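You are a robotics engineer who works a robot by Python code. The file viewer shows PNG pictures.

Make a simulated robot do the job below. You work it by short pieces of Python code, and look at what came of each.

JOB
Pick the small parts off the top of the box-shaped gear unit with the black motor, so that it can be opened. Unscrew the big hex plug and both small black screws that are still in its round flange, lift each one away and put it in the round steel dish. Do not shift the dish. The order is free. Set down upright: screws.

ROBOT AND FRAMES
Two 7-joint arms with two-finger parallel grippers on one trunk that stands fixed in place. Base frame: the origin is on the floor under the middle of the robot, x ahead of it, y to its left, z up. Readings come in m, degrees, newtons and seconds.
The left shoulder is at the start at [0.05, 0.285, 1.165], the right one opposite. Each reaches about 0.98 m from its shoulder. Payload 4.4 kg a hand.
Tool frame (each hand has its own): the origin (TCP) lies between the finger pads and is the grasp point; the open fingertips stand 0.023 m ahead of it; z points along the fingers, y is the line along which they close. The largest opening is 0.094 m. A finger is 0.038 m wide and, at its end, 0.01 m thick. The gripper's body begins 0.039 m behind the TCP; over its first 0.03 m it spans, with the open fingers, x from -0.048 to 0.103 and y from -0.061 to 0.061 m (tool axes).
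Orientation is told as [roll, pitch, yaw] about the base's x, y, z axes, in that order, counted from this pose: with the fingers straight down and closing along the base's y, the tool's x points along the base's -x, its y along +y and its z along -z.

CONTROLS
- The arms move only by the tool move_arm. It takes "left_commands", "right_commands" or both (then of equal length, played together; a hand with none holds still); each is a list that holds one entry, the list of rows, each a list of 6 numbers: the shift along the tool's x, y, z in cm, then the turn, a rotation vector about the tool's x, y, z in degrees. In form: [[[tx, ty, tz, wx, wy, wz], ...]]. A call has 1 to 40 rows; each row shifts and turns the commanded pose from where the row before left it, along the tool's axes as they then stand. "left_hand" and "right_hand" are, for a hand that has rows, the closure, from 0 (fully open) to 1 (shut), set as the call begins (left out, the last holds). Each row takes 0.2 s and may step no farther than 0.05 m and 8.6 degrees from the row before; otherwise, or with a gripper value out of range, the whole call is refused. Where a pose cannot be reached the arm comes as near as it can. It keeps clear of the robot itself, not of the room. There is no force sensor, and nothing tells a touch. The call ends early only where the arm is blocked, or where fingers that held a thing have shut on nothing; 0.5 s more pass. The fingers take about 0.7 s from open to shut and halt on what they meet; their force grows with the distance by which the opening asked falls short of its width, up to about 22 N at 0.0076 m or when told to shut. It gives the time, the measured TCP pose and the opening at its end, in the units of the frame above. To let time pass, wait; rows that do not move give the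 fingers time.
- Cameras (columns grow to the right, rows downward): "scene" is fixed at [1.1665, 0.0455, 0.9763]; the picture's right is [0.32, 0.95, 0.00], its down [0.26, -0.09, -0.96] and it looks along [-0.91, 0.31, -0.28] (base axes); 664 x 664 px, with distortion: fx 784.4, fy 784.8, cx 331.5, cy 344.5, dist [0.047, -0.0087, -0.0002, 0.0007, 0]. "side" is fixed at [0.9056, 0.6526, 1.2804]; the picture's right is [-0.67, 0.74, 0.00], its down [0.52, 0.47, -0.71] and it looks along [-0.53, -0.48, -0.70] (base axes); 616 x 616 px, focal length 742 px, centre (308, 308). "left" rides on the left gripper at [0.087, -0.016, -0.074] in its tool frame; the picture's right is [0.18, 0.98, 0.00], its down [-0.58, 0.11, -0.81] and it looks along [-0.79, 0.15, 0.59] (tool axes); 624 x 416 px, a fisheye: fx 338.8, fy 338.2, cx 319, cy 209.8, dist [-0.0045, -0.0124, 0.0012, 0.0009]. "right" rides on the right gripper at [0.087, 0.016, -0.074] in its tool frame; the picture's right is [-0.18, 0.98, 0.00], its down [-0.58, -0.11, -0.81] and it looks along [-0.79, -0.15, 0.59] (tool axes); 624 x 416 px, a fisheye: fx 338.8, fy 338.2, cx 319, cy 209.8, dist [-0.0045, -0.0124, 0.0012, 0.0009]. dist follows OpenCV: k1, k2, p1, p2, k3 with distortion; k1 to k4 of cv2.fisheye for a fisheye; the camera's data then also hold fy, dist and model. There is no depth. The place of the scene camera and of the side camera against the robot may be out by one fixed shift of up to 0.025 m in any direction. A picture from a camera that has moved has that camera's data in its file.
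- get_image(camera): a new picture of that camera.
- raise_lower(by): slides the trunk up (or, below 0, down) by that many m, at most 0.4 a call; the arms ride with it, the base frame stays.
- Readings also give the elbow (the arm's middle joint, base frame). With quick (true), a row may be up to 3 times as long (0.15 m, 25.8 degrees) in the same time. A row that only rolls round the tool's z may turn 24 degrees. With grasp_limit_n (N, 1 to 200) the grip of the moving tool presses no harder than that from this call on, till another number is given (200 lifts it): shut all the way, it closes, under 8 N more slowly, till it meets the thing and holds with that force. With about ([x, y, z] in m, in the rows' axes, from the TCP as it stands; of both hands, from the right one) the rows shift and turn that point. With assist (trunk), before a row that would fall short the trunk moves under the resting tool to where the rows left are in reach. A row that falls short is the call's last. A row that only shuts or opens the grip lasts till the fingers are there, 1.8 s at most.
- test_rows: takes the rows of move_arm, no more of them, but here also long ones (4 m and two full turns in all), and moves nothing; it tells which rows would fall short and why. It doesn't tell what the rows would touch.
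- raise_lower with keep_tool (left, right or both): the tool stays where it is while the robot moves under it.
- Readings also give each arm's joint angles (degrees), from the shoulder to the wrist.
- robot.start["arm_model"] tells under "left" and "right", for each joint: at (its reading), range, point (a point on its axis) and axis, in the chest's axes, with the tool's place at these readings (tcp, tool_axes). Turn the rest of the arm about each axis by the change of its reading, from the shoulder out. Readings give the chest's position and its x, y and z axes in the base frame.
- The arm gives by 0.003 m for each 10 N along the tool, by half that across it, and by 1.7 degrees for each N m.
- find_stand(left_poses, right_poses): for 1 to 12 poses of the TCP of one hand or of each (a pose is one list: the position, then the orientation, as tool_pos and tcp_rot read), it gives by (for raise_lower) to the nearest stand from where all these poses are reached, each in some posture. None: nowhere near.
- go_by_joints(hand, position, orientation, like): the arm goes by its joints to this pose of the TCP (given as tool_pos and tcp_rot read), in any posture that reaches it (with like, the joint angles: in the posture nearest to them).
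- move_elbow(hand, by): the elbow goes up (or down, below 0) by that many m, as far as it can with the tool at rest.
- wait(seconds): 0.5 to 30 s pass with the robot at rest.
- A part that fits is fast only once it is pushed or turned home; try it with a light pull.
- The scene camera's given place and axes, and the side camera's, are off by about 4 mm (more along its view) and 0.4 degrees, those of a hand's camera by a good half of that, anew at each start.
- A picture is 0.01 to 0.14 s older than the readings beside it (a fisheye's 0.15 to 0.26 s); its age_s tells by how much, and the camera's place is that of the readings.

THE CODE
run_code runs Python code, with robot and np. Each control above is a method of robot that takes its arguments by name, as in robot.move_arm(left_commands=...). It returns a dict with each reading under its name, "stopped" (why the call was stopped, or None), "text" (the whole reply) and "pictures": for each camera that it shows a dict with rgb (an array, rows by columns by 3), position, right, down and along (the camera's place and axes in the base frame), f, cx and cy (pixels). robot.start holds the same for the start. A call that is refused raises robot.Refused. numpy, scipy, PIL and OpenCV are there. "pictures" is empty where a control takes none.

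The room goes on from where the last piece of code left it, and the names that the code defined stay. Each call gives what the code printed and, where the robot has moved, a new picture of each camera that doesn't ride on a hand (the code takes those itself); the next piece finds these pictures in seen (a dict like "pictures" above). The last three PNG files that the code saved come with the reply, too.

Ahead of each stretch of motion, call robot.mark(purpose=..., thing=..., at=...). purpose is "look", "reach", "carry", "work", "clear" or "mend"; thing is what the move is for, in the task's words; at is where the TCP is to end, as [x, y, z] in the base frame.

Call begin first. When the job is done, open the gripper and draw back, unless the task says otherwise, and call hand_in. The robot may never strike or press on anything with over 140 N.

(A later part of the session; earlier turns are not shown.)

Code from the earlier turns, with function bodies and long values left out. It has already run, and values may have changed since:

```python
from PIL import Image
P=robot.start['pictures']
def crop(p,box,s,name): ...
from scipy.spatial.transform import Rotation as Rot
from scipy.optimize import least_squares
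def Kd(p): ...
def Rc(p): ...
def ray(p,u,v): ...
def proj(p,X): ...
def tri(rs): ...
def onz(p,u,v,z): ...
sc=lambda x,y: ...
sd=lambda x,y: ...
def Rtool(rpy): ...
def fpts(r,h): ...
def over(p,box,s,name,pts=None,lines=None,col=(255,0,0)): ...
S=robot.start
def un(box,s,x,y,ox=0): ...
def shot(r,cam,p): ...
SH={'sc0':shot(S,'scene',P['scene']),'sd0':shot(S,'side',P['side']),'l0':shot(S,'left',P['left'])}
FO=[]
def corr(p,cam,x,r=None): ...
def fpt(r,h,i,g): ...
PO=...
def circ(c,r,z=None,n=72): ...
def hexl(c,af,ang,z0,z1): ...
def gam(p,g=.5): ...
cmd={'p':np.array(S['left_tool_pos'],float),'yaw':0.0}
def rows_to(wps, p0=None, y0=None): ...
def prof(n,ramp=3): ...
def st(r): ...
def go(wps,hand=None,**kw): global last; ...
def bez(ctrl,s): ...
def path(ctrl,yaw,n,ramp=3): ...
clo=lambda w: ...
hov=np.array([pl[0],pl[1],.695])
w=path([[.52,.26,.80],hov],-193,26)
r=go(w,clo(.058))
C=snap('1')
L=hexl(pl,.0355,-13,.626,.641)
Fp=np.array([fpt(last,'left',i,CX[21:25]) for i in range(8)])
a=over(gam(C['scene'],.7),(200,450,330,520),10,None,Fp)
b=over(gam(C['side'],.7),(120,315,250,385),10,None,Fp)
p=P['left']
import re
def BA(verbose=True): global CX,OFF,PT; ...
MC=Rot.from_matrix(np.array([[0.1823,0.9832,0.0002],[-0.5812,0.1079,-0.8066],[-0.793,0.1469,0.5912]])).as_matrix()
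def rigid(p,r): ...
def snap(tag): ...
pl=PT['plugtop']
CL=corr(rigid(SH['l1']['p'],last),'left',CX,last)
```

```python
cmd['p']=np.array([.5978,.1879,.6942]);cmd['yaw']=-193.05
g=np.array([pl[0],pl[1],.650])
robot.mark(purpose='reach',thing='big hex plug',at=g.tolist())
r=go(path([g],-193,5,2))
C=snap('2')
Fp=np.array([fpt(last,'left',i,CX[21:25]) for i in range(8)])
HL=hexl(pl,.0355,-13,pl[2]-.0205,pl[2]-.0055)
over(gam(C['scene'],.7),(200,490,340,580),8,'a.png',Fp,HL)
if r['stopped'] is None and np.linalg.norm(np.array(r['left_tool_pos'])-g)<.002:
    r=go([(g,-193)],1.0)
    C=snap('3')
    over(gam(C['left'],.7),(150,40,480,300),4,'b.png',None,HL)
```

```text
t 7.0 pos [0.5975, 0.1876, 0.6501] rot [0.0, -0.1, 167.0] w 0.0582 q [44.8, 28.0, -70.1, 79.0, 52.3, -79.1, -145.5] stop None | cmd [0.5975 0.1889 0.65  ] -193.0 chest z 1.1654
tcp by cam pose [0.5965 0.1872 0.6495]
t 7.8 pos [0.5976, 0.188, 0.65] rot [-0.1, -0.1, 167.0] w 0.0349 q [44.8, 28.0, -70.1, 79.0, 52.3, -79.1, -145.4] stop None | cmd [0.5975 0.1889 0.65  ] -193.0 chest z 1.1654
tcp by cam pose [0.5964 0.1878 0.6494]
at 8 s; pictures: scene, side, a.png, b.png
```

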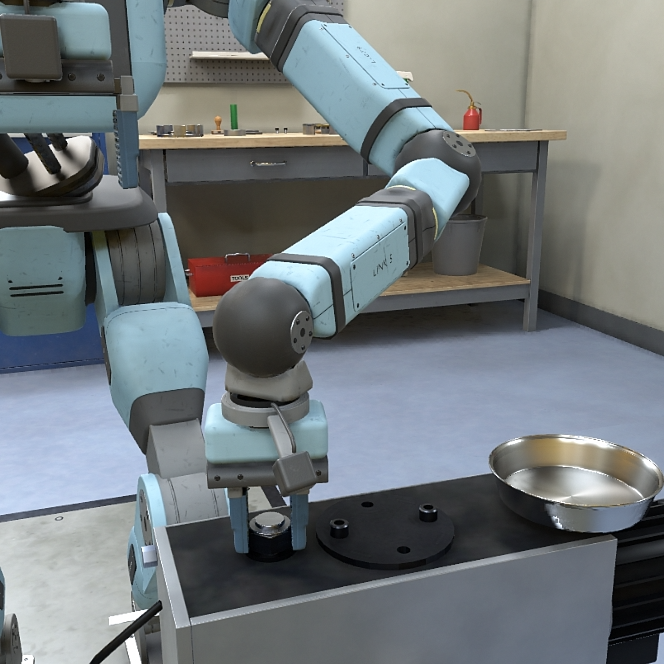

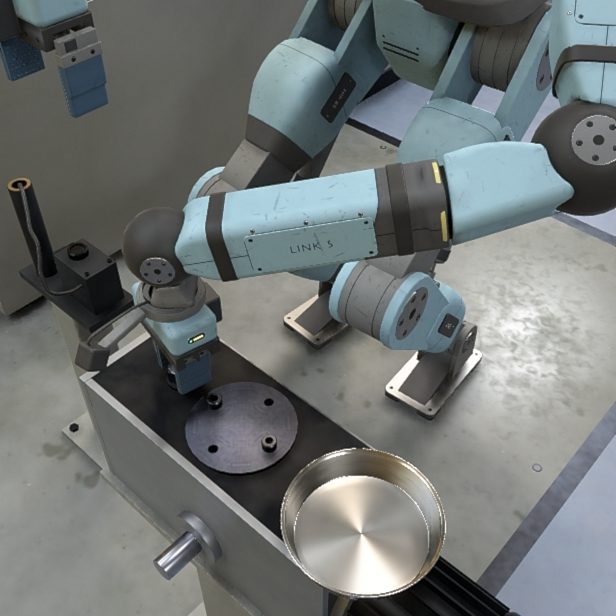

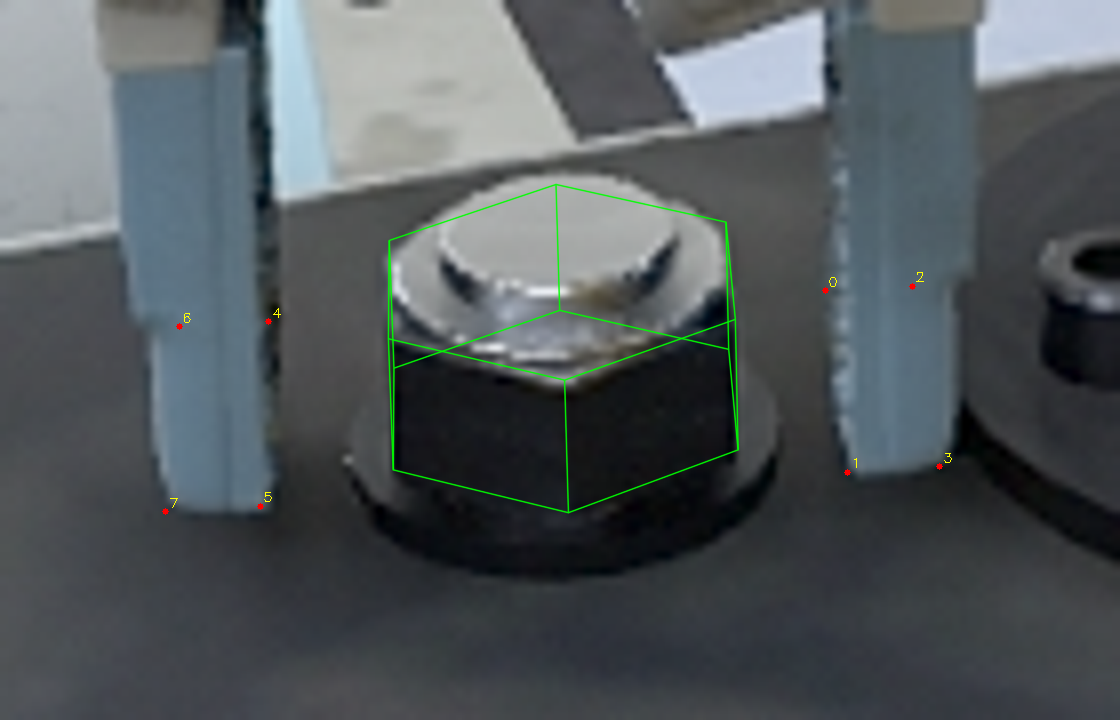

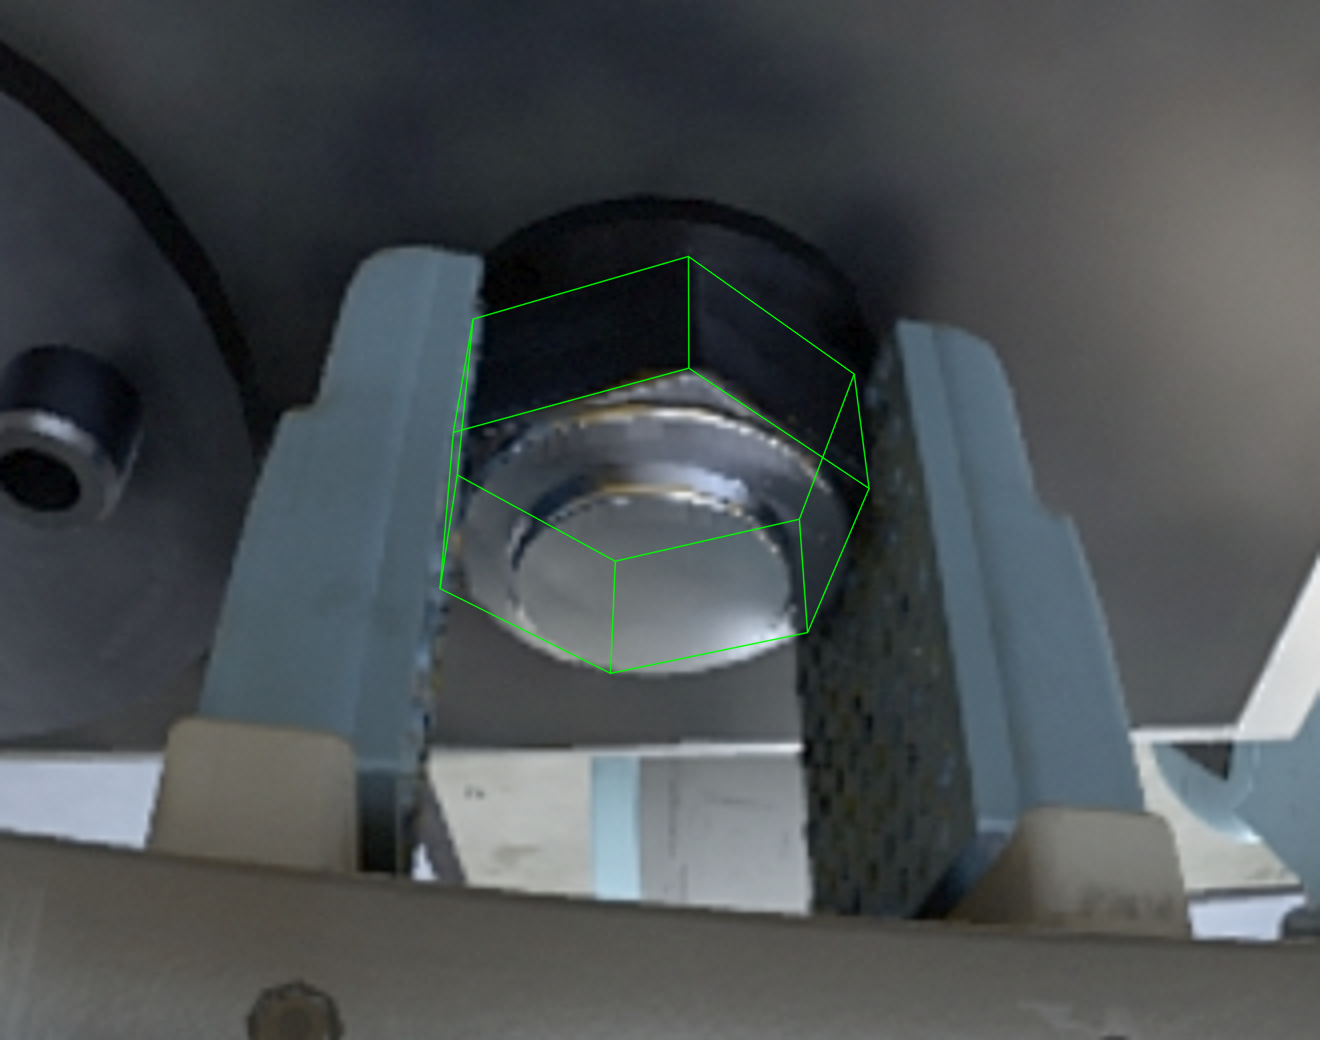

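```python
print([l for l in last['text'].split('\n') if 'allow' in l])
def roll(deg,dz=0.,step=22.,dz0=0.):
    s=np.sign(deg);a=abs(deg); n=int(np.ceil((a-16)/step)); p=cmd['p'].copy(); y=cmd['yaw']; w=[]
    p=p+[0,0,dz0]; y+=8*s; w.append((p,y))
    for i in range(n): y+=s*(a-16)/n; w.append((p,y))
    w.append((p+[0,0,dz],y+8*s)); return w
print(robot.test_rows(left_commands=[rows_to(roll(300))])['text'])
robot.mark(purpose='work',thing='big hex plug',at=g.tolist())
r=go(roll(120,.0005))
print([l for l in last['text'].split('\n') if 'allow' in l])
C=snap('4')
over(gam(C['scene'],.7),(200,490,340,580),8,'a.png',None,HL)
over(gam(C['left'],.7),(150,40,480,300),4,'b.png',None,HL);
```

```text
["left joints allow a turn about the tool's z of: [30.0, -260.0]"]
every row is in reach
t 9.6 pos [0.598, 0.1877, 0.6506] rot [0.0, -0.1, -73.0] w 0.0349 q [31.3, 20.2, -45.8, 79.1, 35.5, -89.6, -36.4] stop None | cmd [0.5975 0.1889 0.6505] -73.0 chest z 1.1655
["left joints allow a turn about the tool's z of: [150.0, -140.0]"]
tcp by cam pose [0.5971 0.1892 0.6507]
at 10 s; pictures: scene, side, a.png, b.png
```

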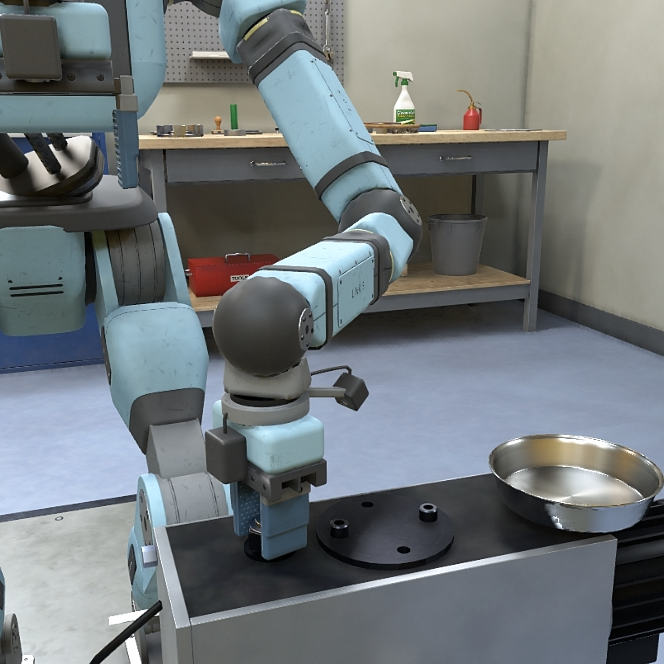

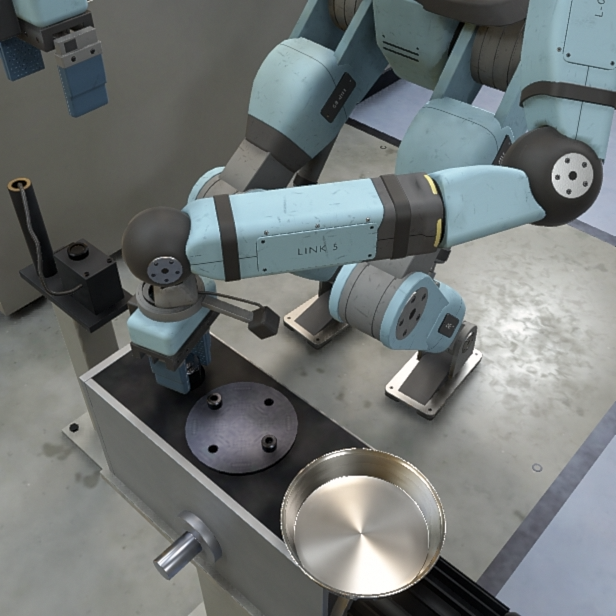

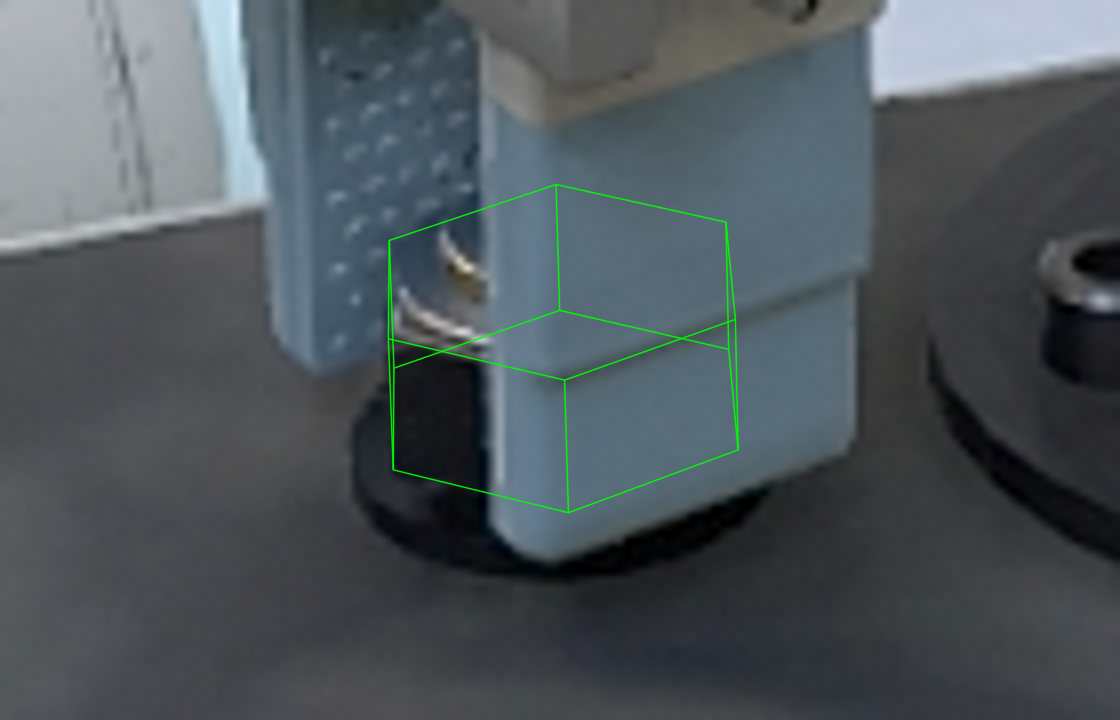

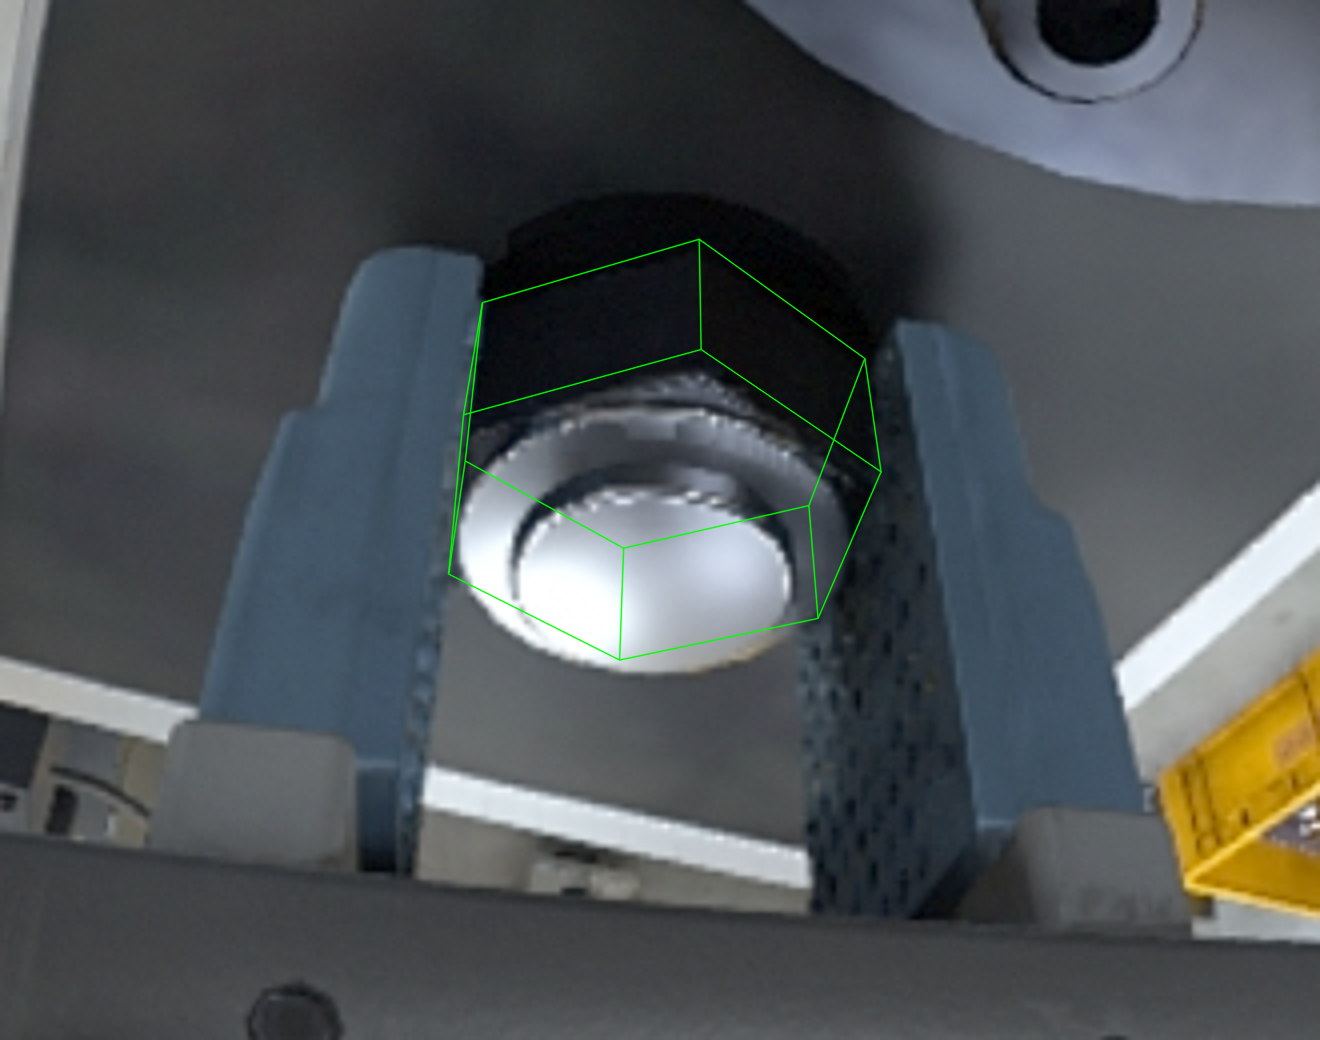

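```python
w=roll(180,.003,dz0=.0007)
t=robot.test_rows(left_commands=[rows_to(w)])['text'];print(t)
if 'every row' in t:
    r=go(w)
    print([l for l in last['text'].split('\n') if 'allow' in l],r['left_elbow'])
    C=snap('5')
    over(gam(C['scene'],.6),(200,490,340,580),8,'a.png',None,HL)
    over(gam(C['left'],.6),(150,40,480,300),4,'b.png',None,HL);
```

```text
every row is in reach
t 12.0 pos [0.5972, 0.1878, 0.6526] rot [0.0, -0.1, 107.1] w 0.0349 q [19.7, 0.5, -14.3, 79.4, 5.1, -98.4, 121.3] stop None | cmd [0.5975 0.1889 0.6542] 107.0 chest z 1.1658
["left joints allow a turn about the tool's z of: [330.0, 0.0]"] [0.2132, 0.2833, 0.7769]
tcp by cam pose [0.5967 0.1883 0.6521]
at 12 s; pictures: scene, side, a.png, b.png
```

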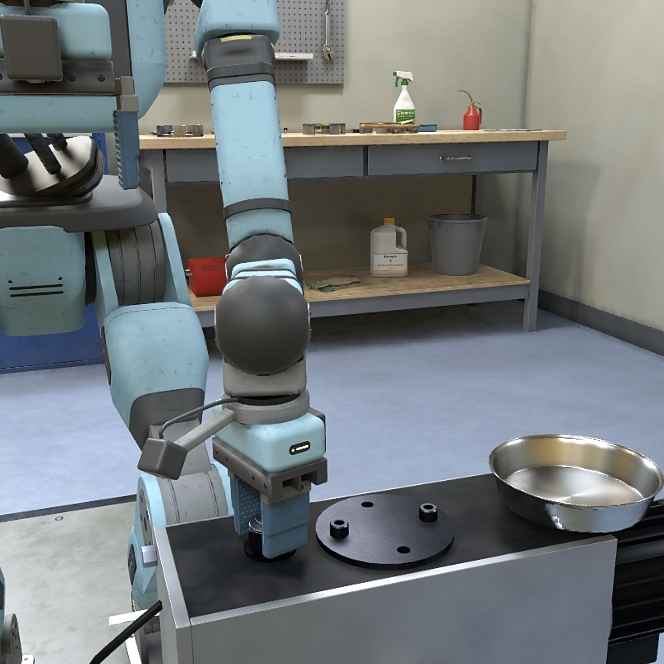

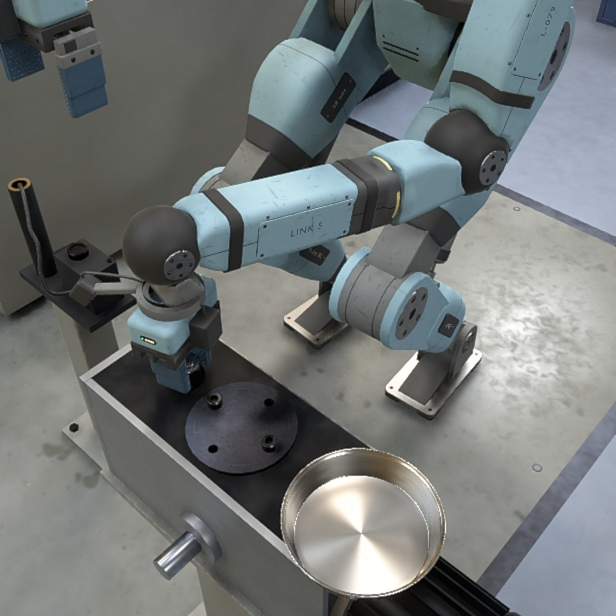

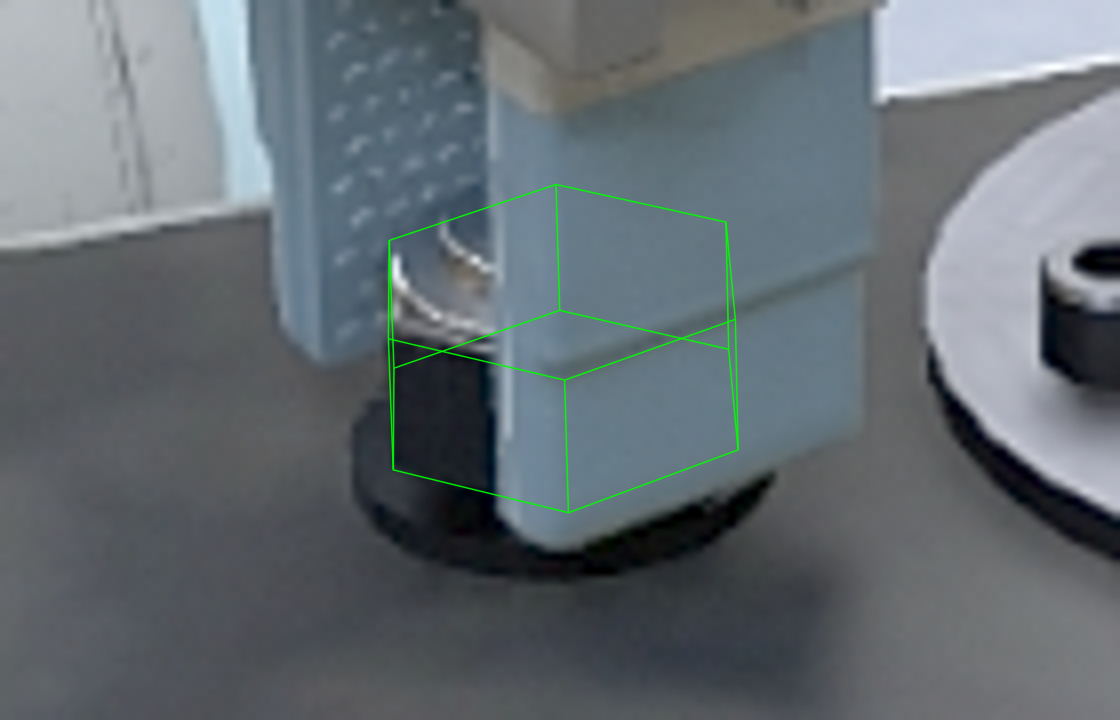

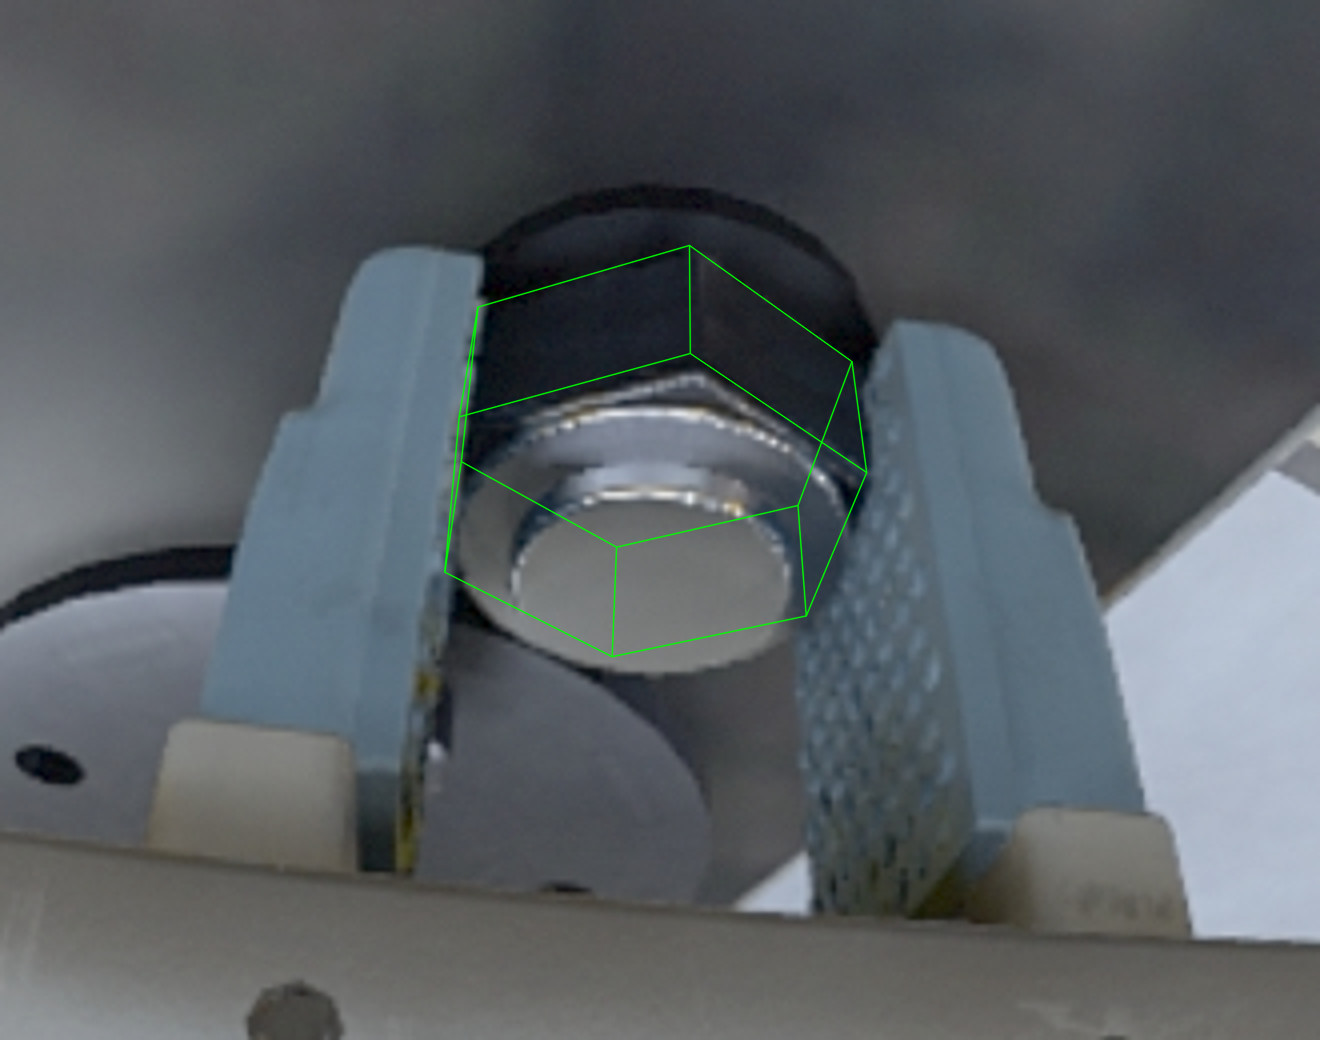

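```python
def hold(hand,**kw): return go([(cmd['p'].copy(),cmd['yaw'])],hand,**kw)
robot.mark(purpose='work',thing='big hex plug',at=[float(g[0]),float(g[1]),.652])
r=hold(clo(.052))
r=go(roll(-300,0,24,dz0=-.002))
print([l for l in last['text'].split('\n') if 'allow' in l],r['left_elbow'])
C=snap('6')
over(gam(C['scene'],.6),(200,490,340,580),8,'a.png',None,HL)
over(gam(C['left'],.6),(150,40,480,300),4,'b.png',None,HL);
```

```text
t 12.6 pos [0.5968, 0.1884, 0.6545] rot [0.0, -0.1, 107.2] w 0.0519 q [19.7, 0.4, -14.3, 79.7, 5.0, -98.8, 121.4] stop None | cmd [0.5975 0.1889 0.6542] 107.0 chest z 1.166
t 15.8 pos [0.5967, 0.1887, 0.6513] rot [-0.2, 0.0, 166.7] w 0.0519 q [49.0, 29.2, -76.7, 79.3, 56.2, -76.1, -143.1] stop None | cmd [0.5975 0.1889 0.6522] -193.0 chest z 1.166
["left joints allow a turn about the tool's z of: [30.0, -310.0]"] [0.3329, 0.4714, 0.9219]
tcp by cam pose [0.5971 0.1885 0.6528]
at 16 s; pictures: scene, side, a.png, b.png
```

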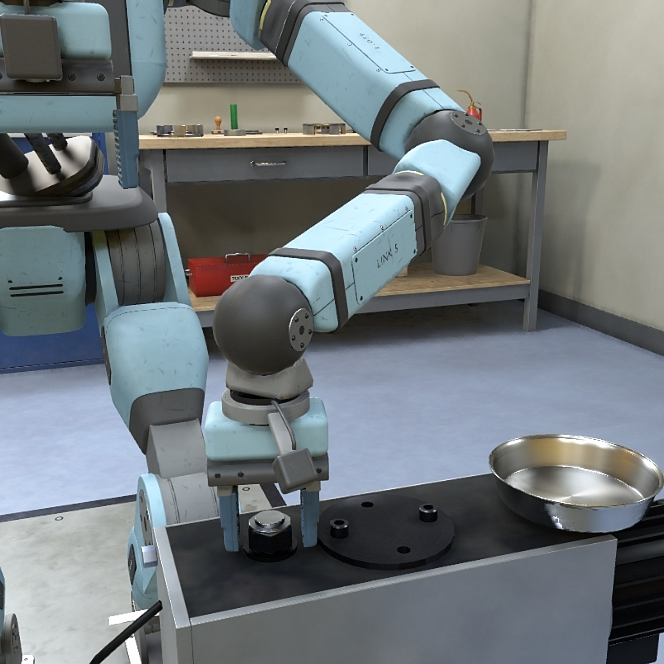

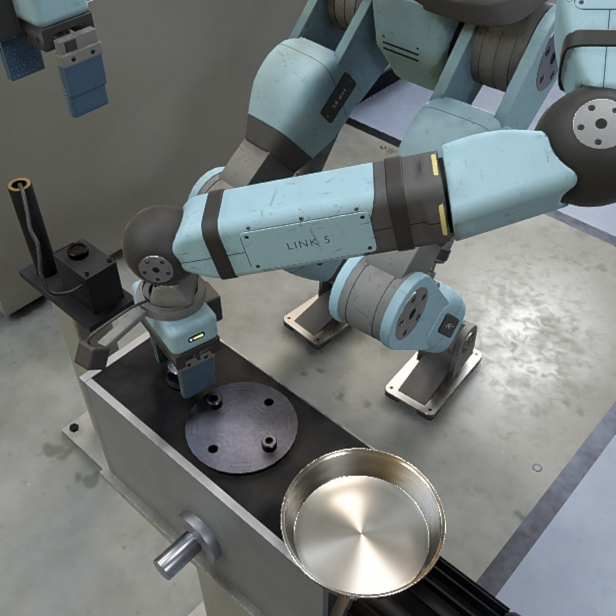

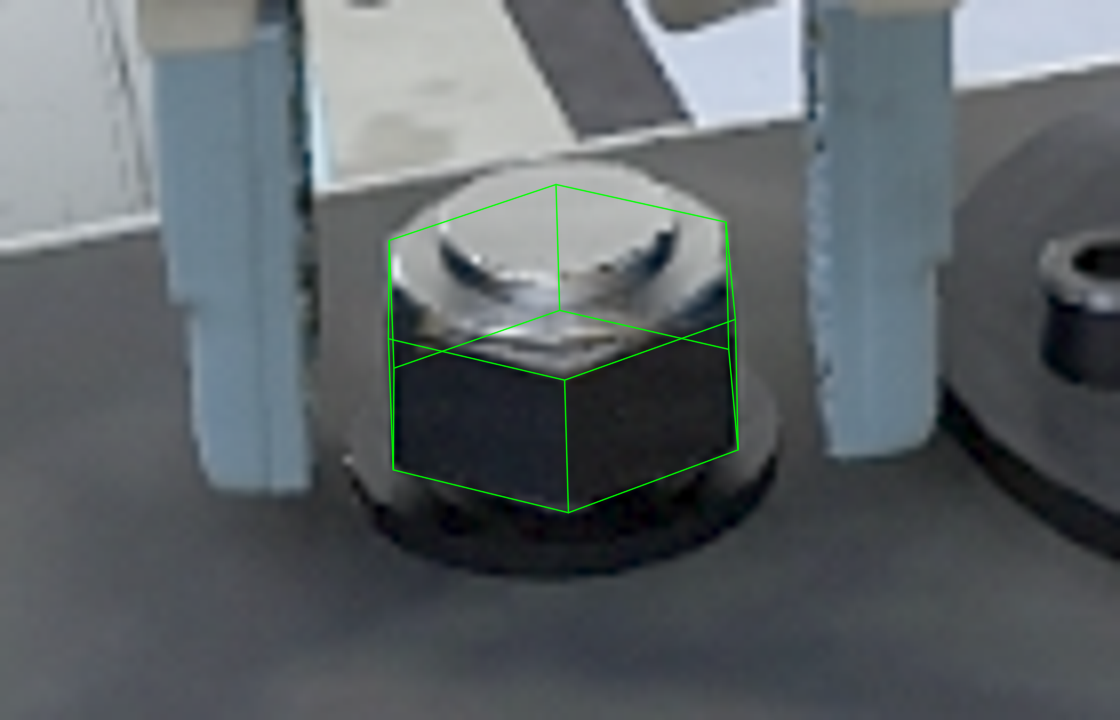

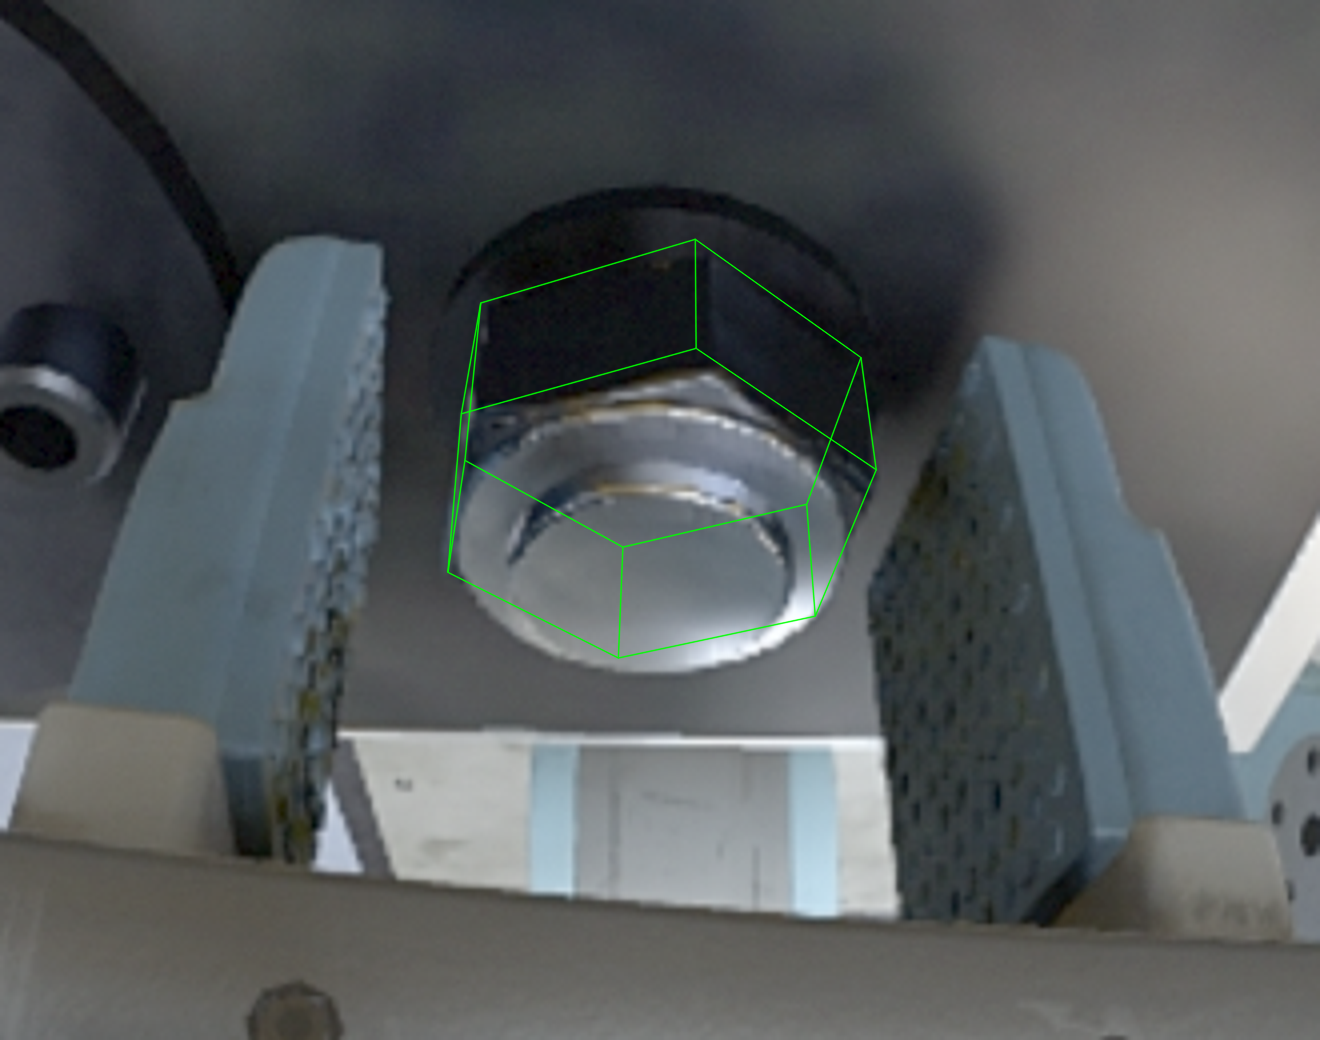

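```python
robot.mark(purpose='work',thing='big hex plug',at=[float(g[0]),float(g[1]),.657])
r=hold(1.0)
r=go(roll(300,.0035,22,dz0=.0012))
C=snap('7')
over(gam(C['scene'],.6),(200,490,340,580),8,'a.png',None,HL)
over(gam(C['left'],.6),(150,40,480,300),4,'b.png',None,HL);
```

```text
t 17.0 pos [0.5966, 0.1882, 0.6513] rot [-0.1, -0.1, 166.9] w 0.0351 q [48.9, 29.2, -76.6, 79.3, 56.2, -76.1, -143.0] stop None | cmd [0.5975 0.1889 0.6522] -193.0 chest z 1.166
t 20.4 pos [0.5963, 0.1874, 0.6547] rot [0.0, -0.1, 107.0] w 0.0351 q [19.9, 1.2, -15.2, 79.6, 6.2, -98.5, 121.9] stop None | cmd [0.5975 0.1889 0.6569] 107.0 chest z 1.1647
tcp by cam pose [0.5974 0.1878 0.6535]
at 20 s; pictures: scene, side, a.png, b.png
```

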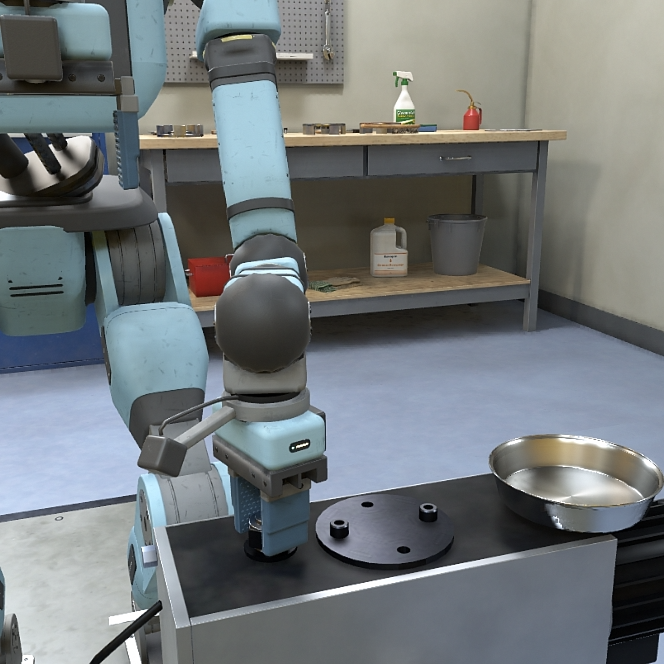

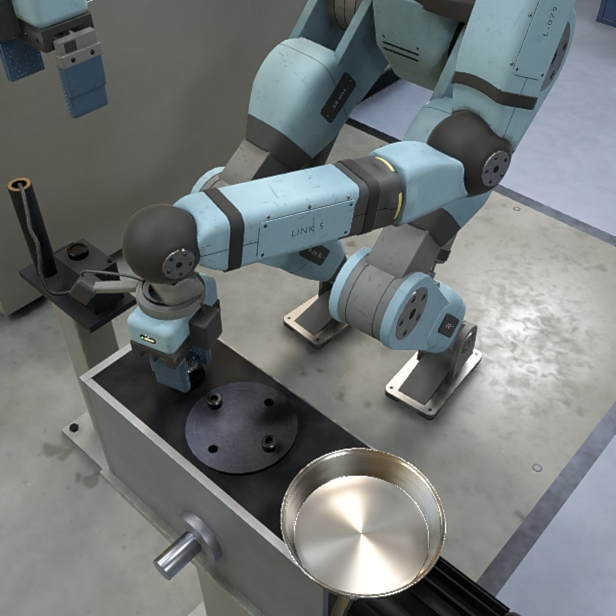

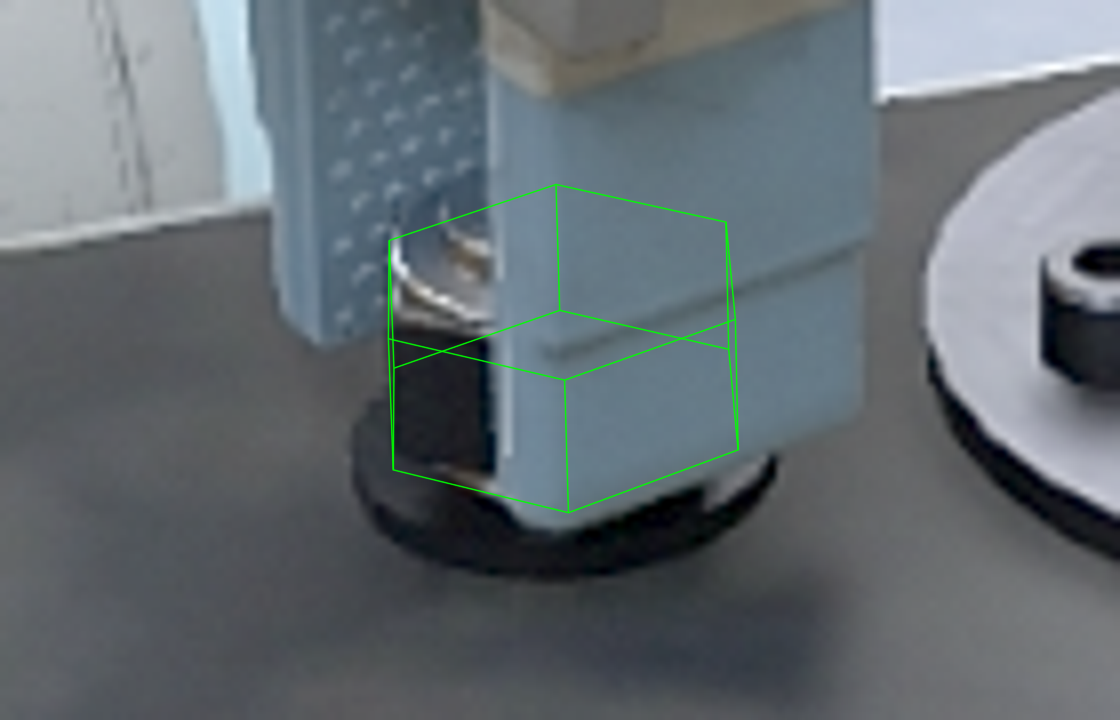

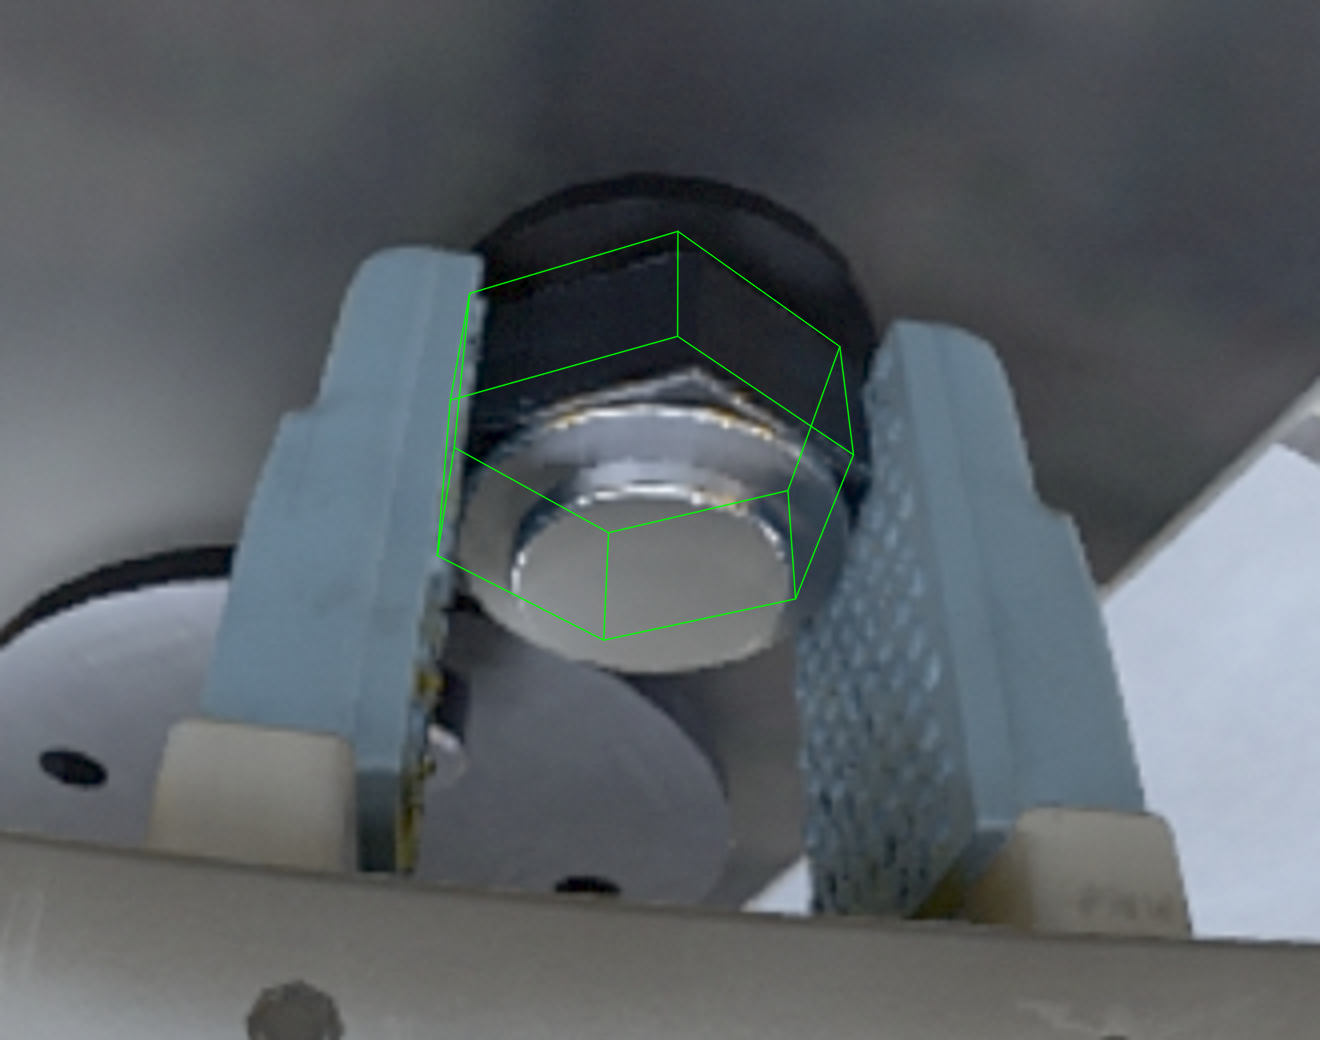

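```python
def tcp2(tag):
    s=SH['l'+tag];p=s['p']; return .5*(p['position']-(Rc(p).T@MC)@np.array([.0867,-.0157,-.0736])+np.array(s['r']['left_tool_pos']))
def stroke(tag,thing,wopen,rise,deg=300,pull=.003,**kw):
    robot.mark(purpose='work',thing=thing,at=(cmd['p']+[0,0,rise]).tolist())
    for f in (lambda:hold(clo(wopen)),lambda:go(roll(-deg,0,24,dz0=-pull)),lambda:hold(1.0,**kw),lambda:go(roll(deg,pull+rise*.3,22,dz0=rise*.7))):
        r=f()
        if r['stopped']: print(r['text']); break
    C=snap(tag); print('short of aim by',cmd['p']-tcp2(tag))
    return C
C=stroke('8','big hex plug',.052,.0017)
over(gam(C['scene'],.6),(200,490,340,580),8,'a.png',None,HL)
over(gam(C['left'],.6),(150,40,480,300),3,'b.png');
```

```text
t 21.1 pos [0.5973, 0.1881, 0.6558] rot [0.0, -0.1, 107.0] w 0.0522 q [20.0, 1.2, -15.2, 79.9, 6.3, -98.9, 122.0] stop None | cmd [0.5975 0.1889 0.6569] 107.0 chest z 1.1648
t 24.3 pos [0.596, 0.1885, 0.6554] rot [0.2, 0.1, 167.0] w 0.0522 q [49.3, 29.4, -77.0, 79.6, 56.8, -75.8, -142.7] stop None | cmd [0.5975 0.1889 0.6539] -193.0 chest z 1.1648
t 25.3 pos [0.5959, 0.1885, 0.6552] rot [0.1, 0.1, 166.9] w 0.0347 q [49.3, 29.4, -77.0, 79.5, 56.7, -75.9, -142.7] stop None | cmd [0.5975 0.1889 0.6539] -193.0 chest z 1.1648
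t 28.7 pos [0.5967, 0.1882, 0.6555] rot [0.0, 0.1, 107.3] w 0.0347 q [20.1, 1.7, -15.8, 79.9, 7.1, -98.8, 122.7] stop None | cmd [0.5975 0.1889 0.6586] 107.0 chest z 1.1653
tcp by cam pose [0.5974 0.1868 0.6561]
short of aim by [0.0004 0.0014 0.0028]
at 29 s; pictures: scene, side, a.png, b.png
```

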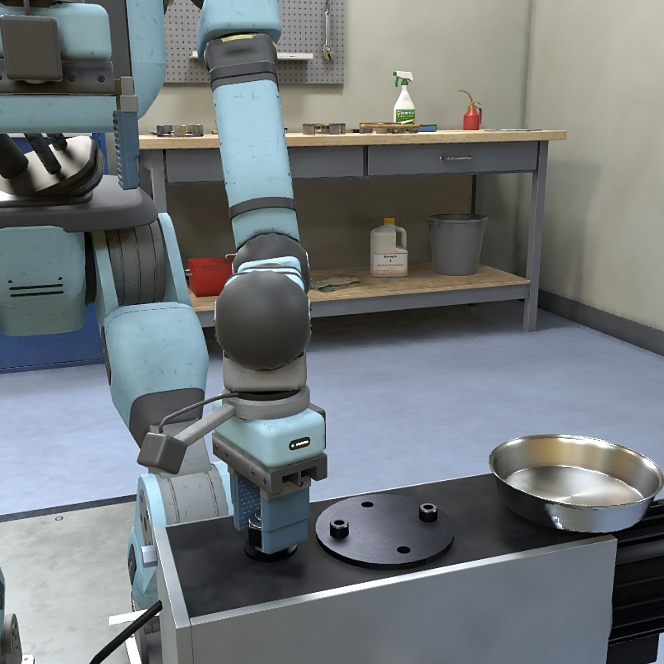

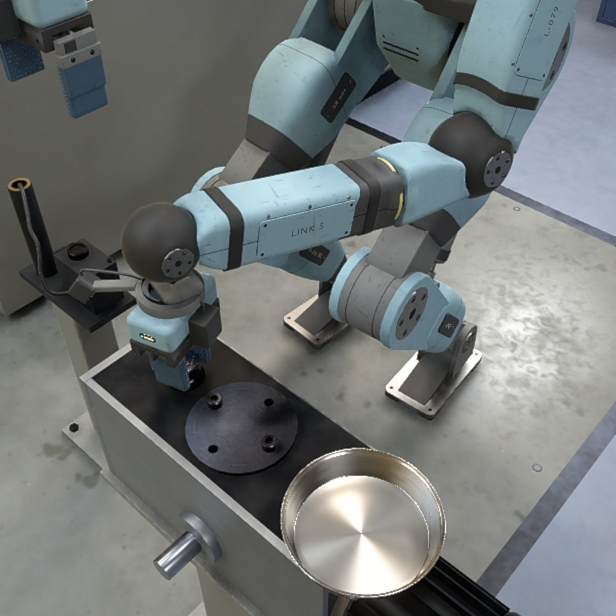

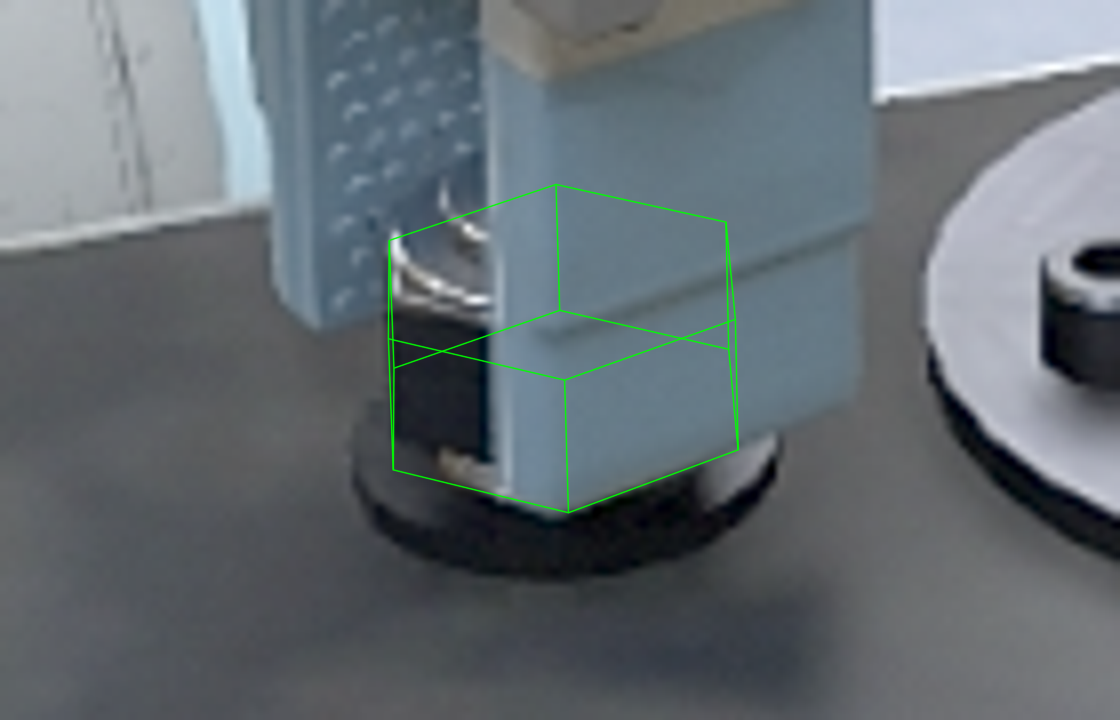

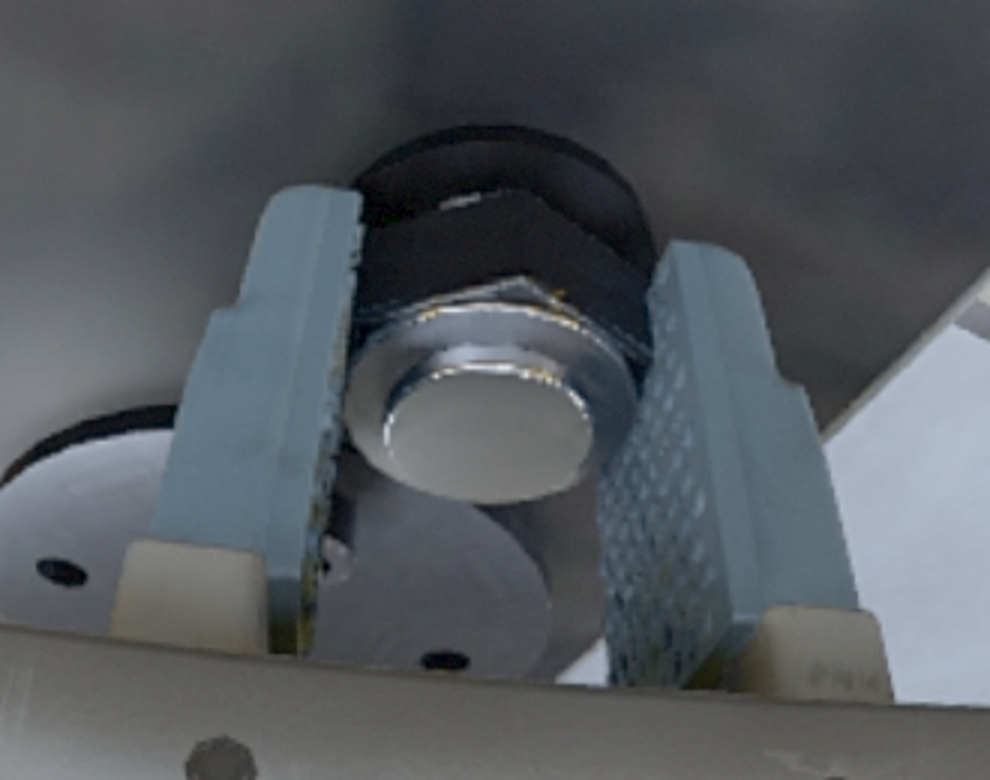

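```python
C=stroke('9','big hex plug',.052,.0017)
over(gam(C['scene'],.6),(200,490,340,580),8,'a.png',None,HL)
over(gam(C['left'],.6),(150,40,480,300),3,'b.png');
```

```text
t 29.4 pos [0.596, 0.1891, 0.6595] rot [0.0, 0.1, 107.2] w 0.0519 q [20.2, 1.7, -15.8, 80.1, 7.1, -99.1, 122.6] stop None | cmd [0.5975 0.1889 0.6586] 107.0 chest z 1.1655
t 32.5 pos [0.5964, 0.1881, 0.6557] rot [-0.2, 0.1, 167.0] w 0.0519 q [50.0, 29.5, -78.0, 79.9, 57.0, -75.7, -142.1] stop None | cmd [0.5975 0.1889 0.6556] -193.0 chest z 1.1656
t 33.7 pos [0.5965, 0.1885, 0.6558] rot [-0.2, 0.1, 167.1] w 0.0349 q [50.0, 29.6, -78.0, 79.9, 57.0, -75.8, -142.1] stop None | cmd [0.5975 0.1889 0.6556] -193.0 chest z 1.1656
t 37.2 pos [0.5966, 0.1889, 0.6593] rot [0.1, 0.1, 107.0] w 0.0349 q [20.1, 1.8, -16.0, 80.3, 7.2, -99.2, 122.6] stop None | cmd [0.5975 0.1889 0.6603] 107.0 chest z 1.1661
tcp by cam pose [0.5975 0.1871 0.6597]
short of aim by [0.0005 0.0009 0.0008]
at 37 s; pictures: scene, side, a.png, b.png
```

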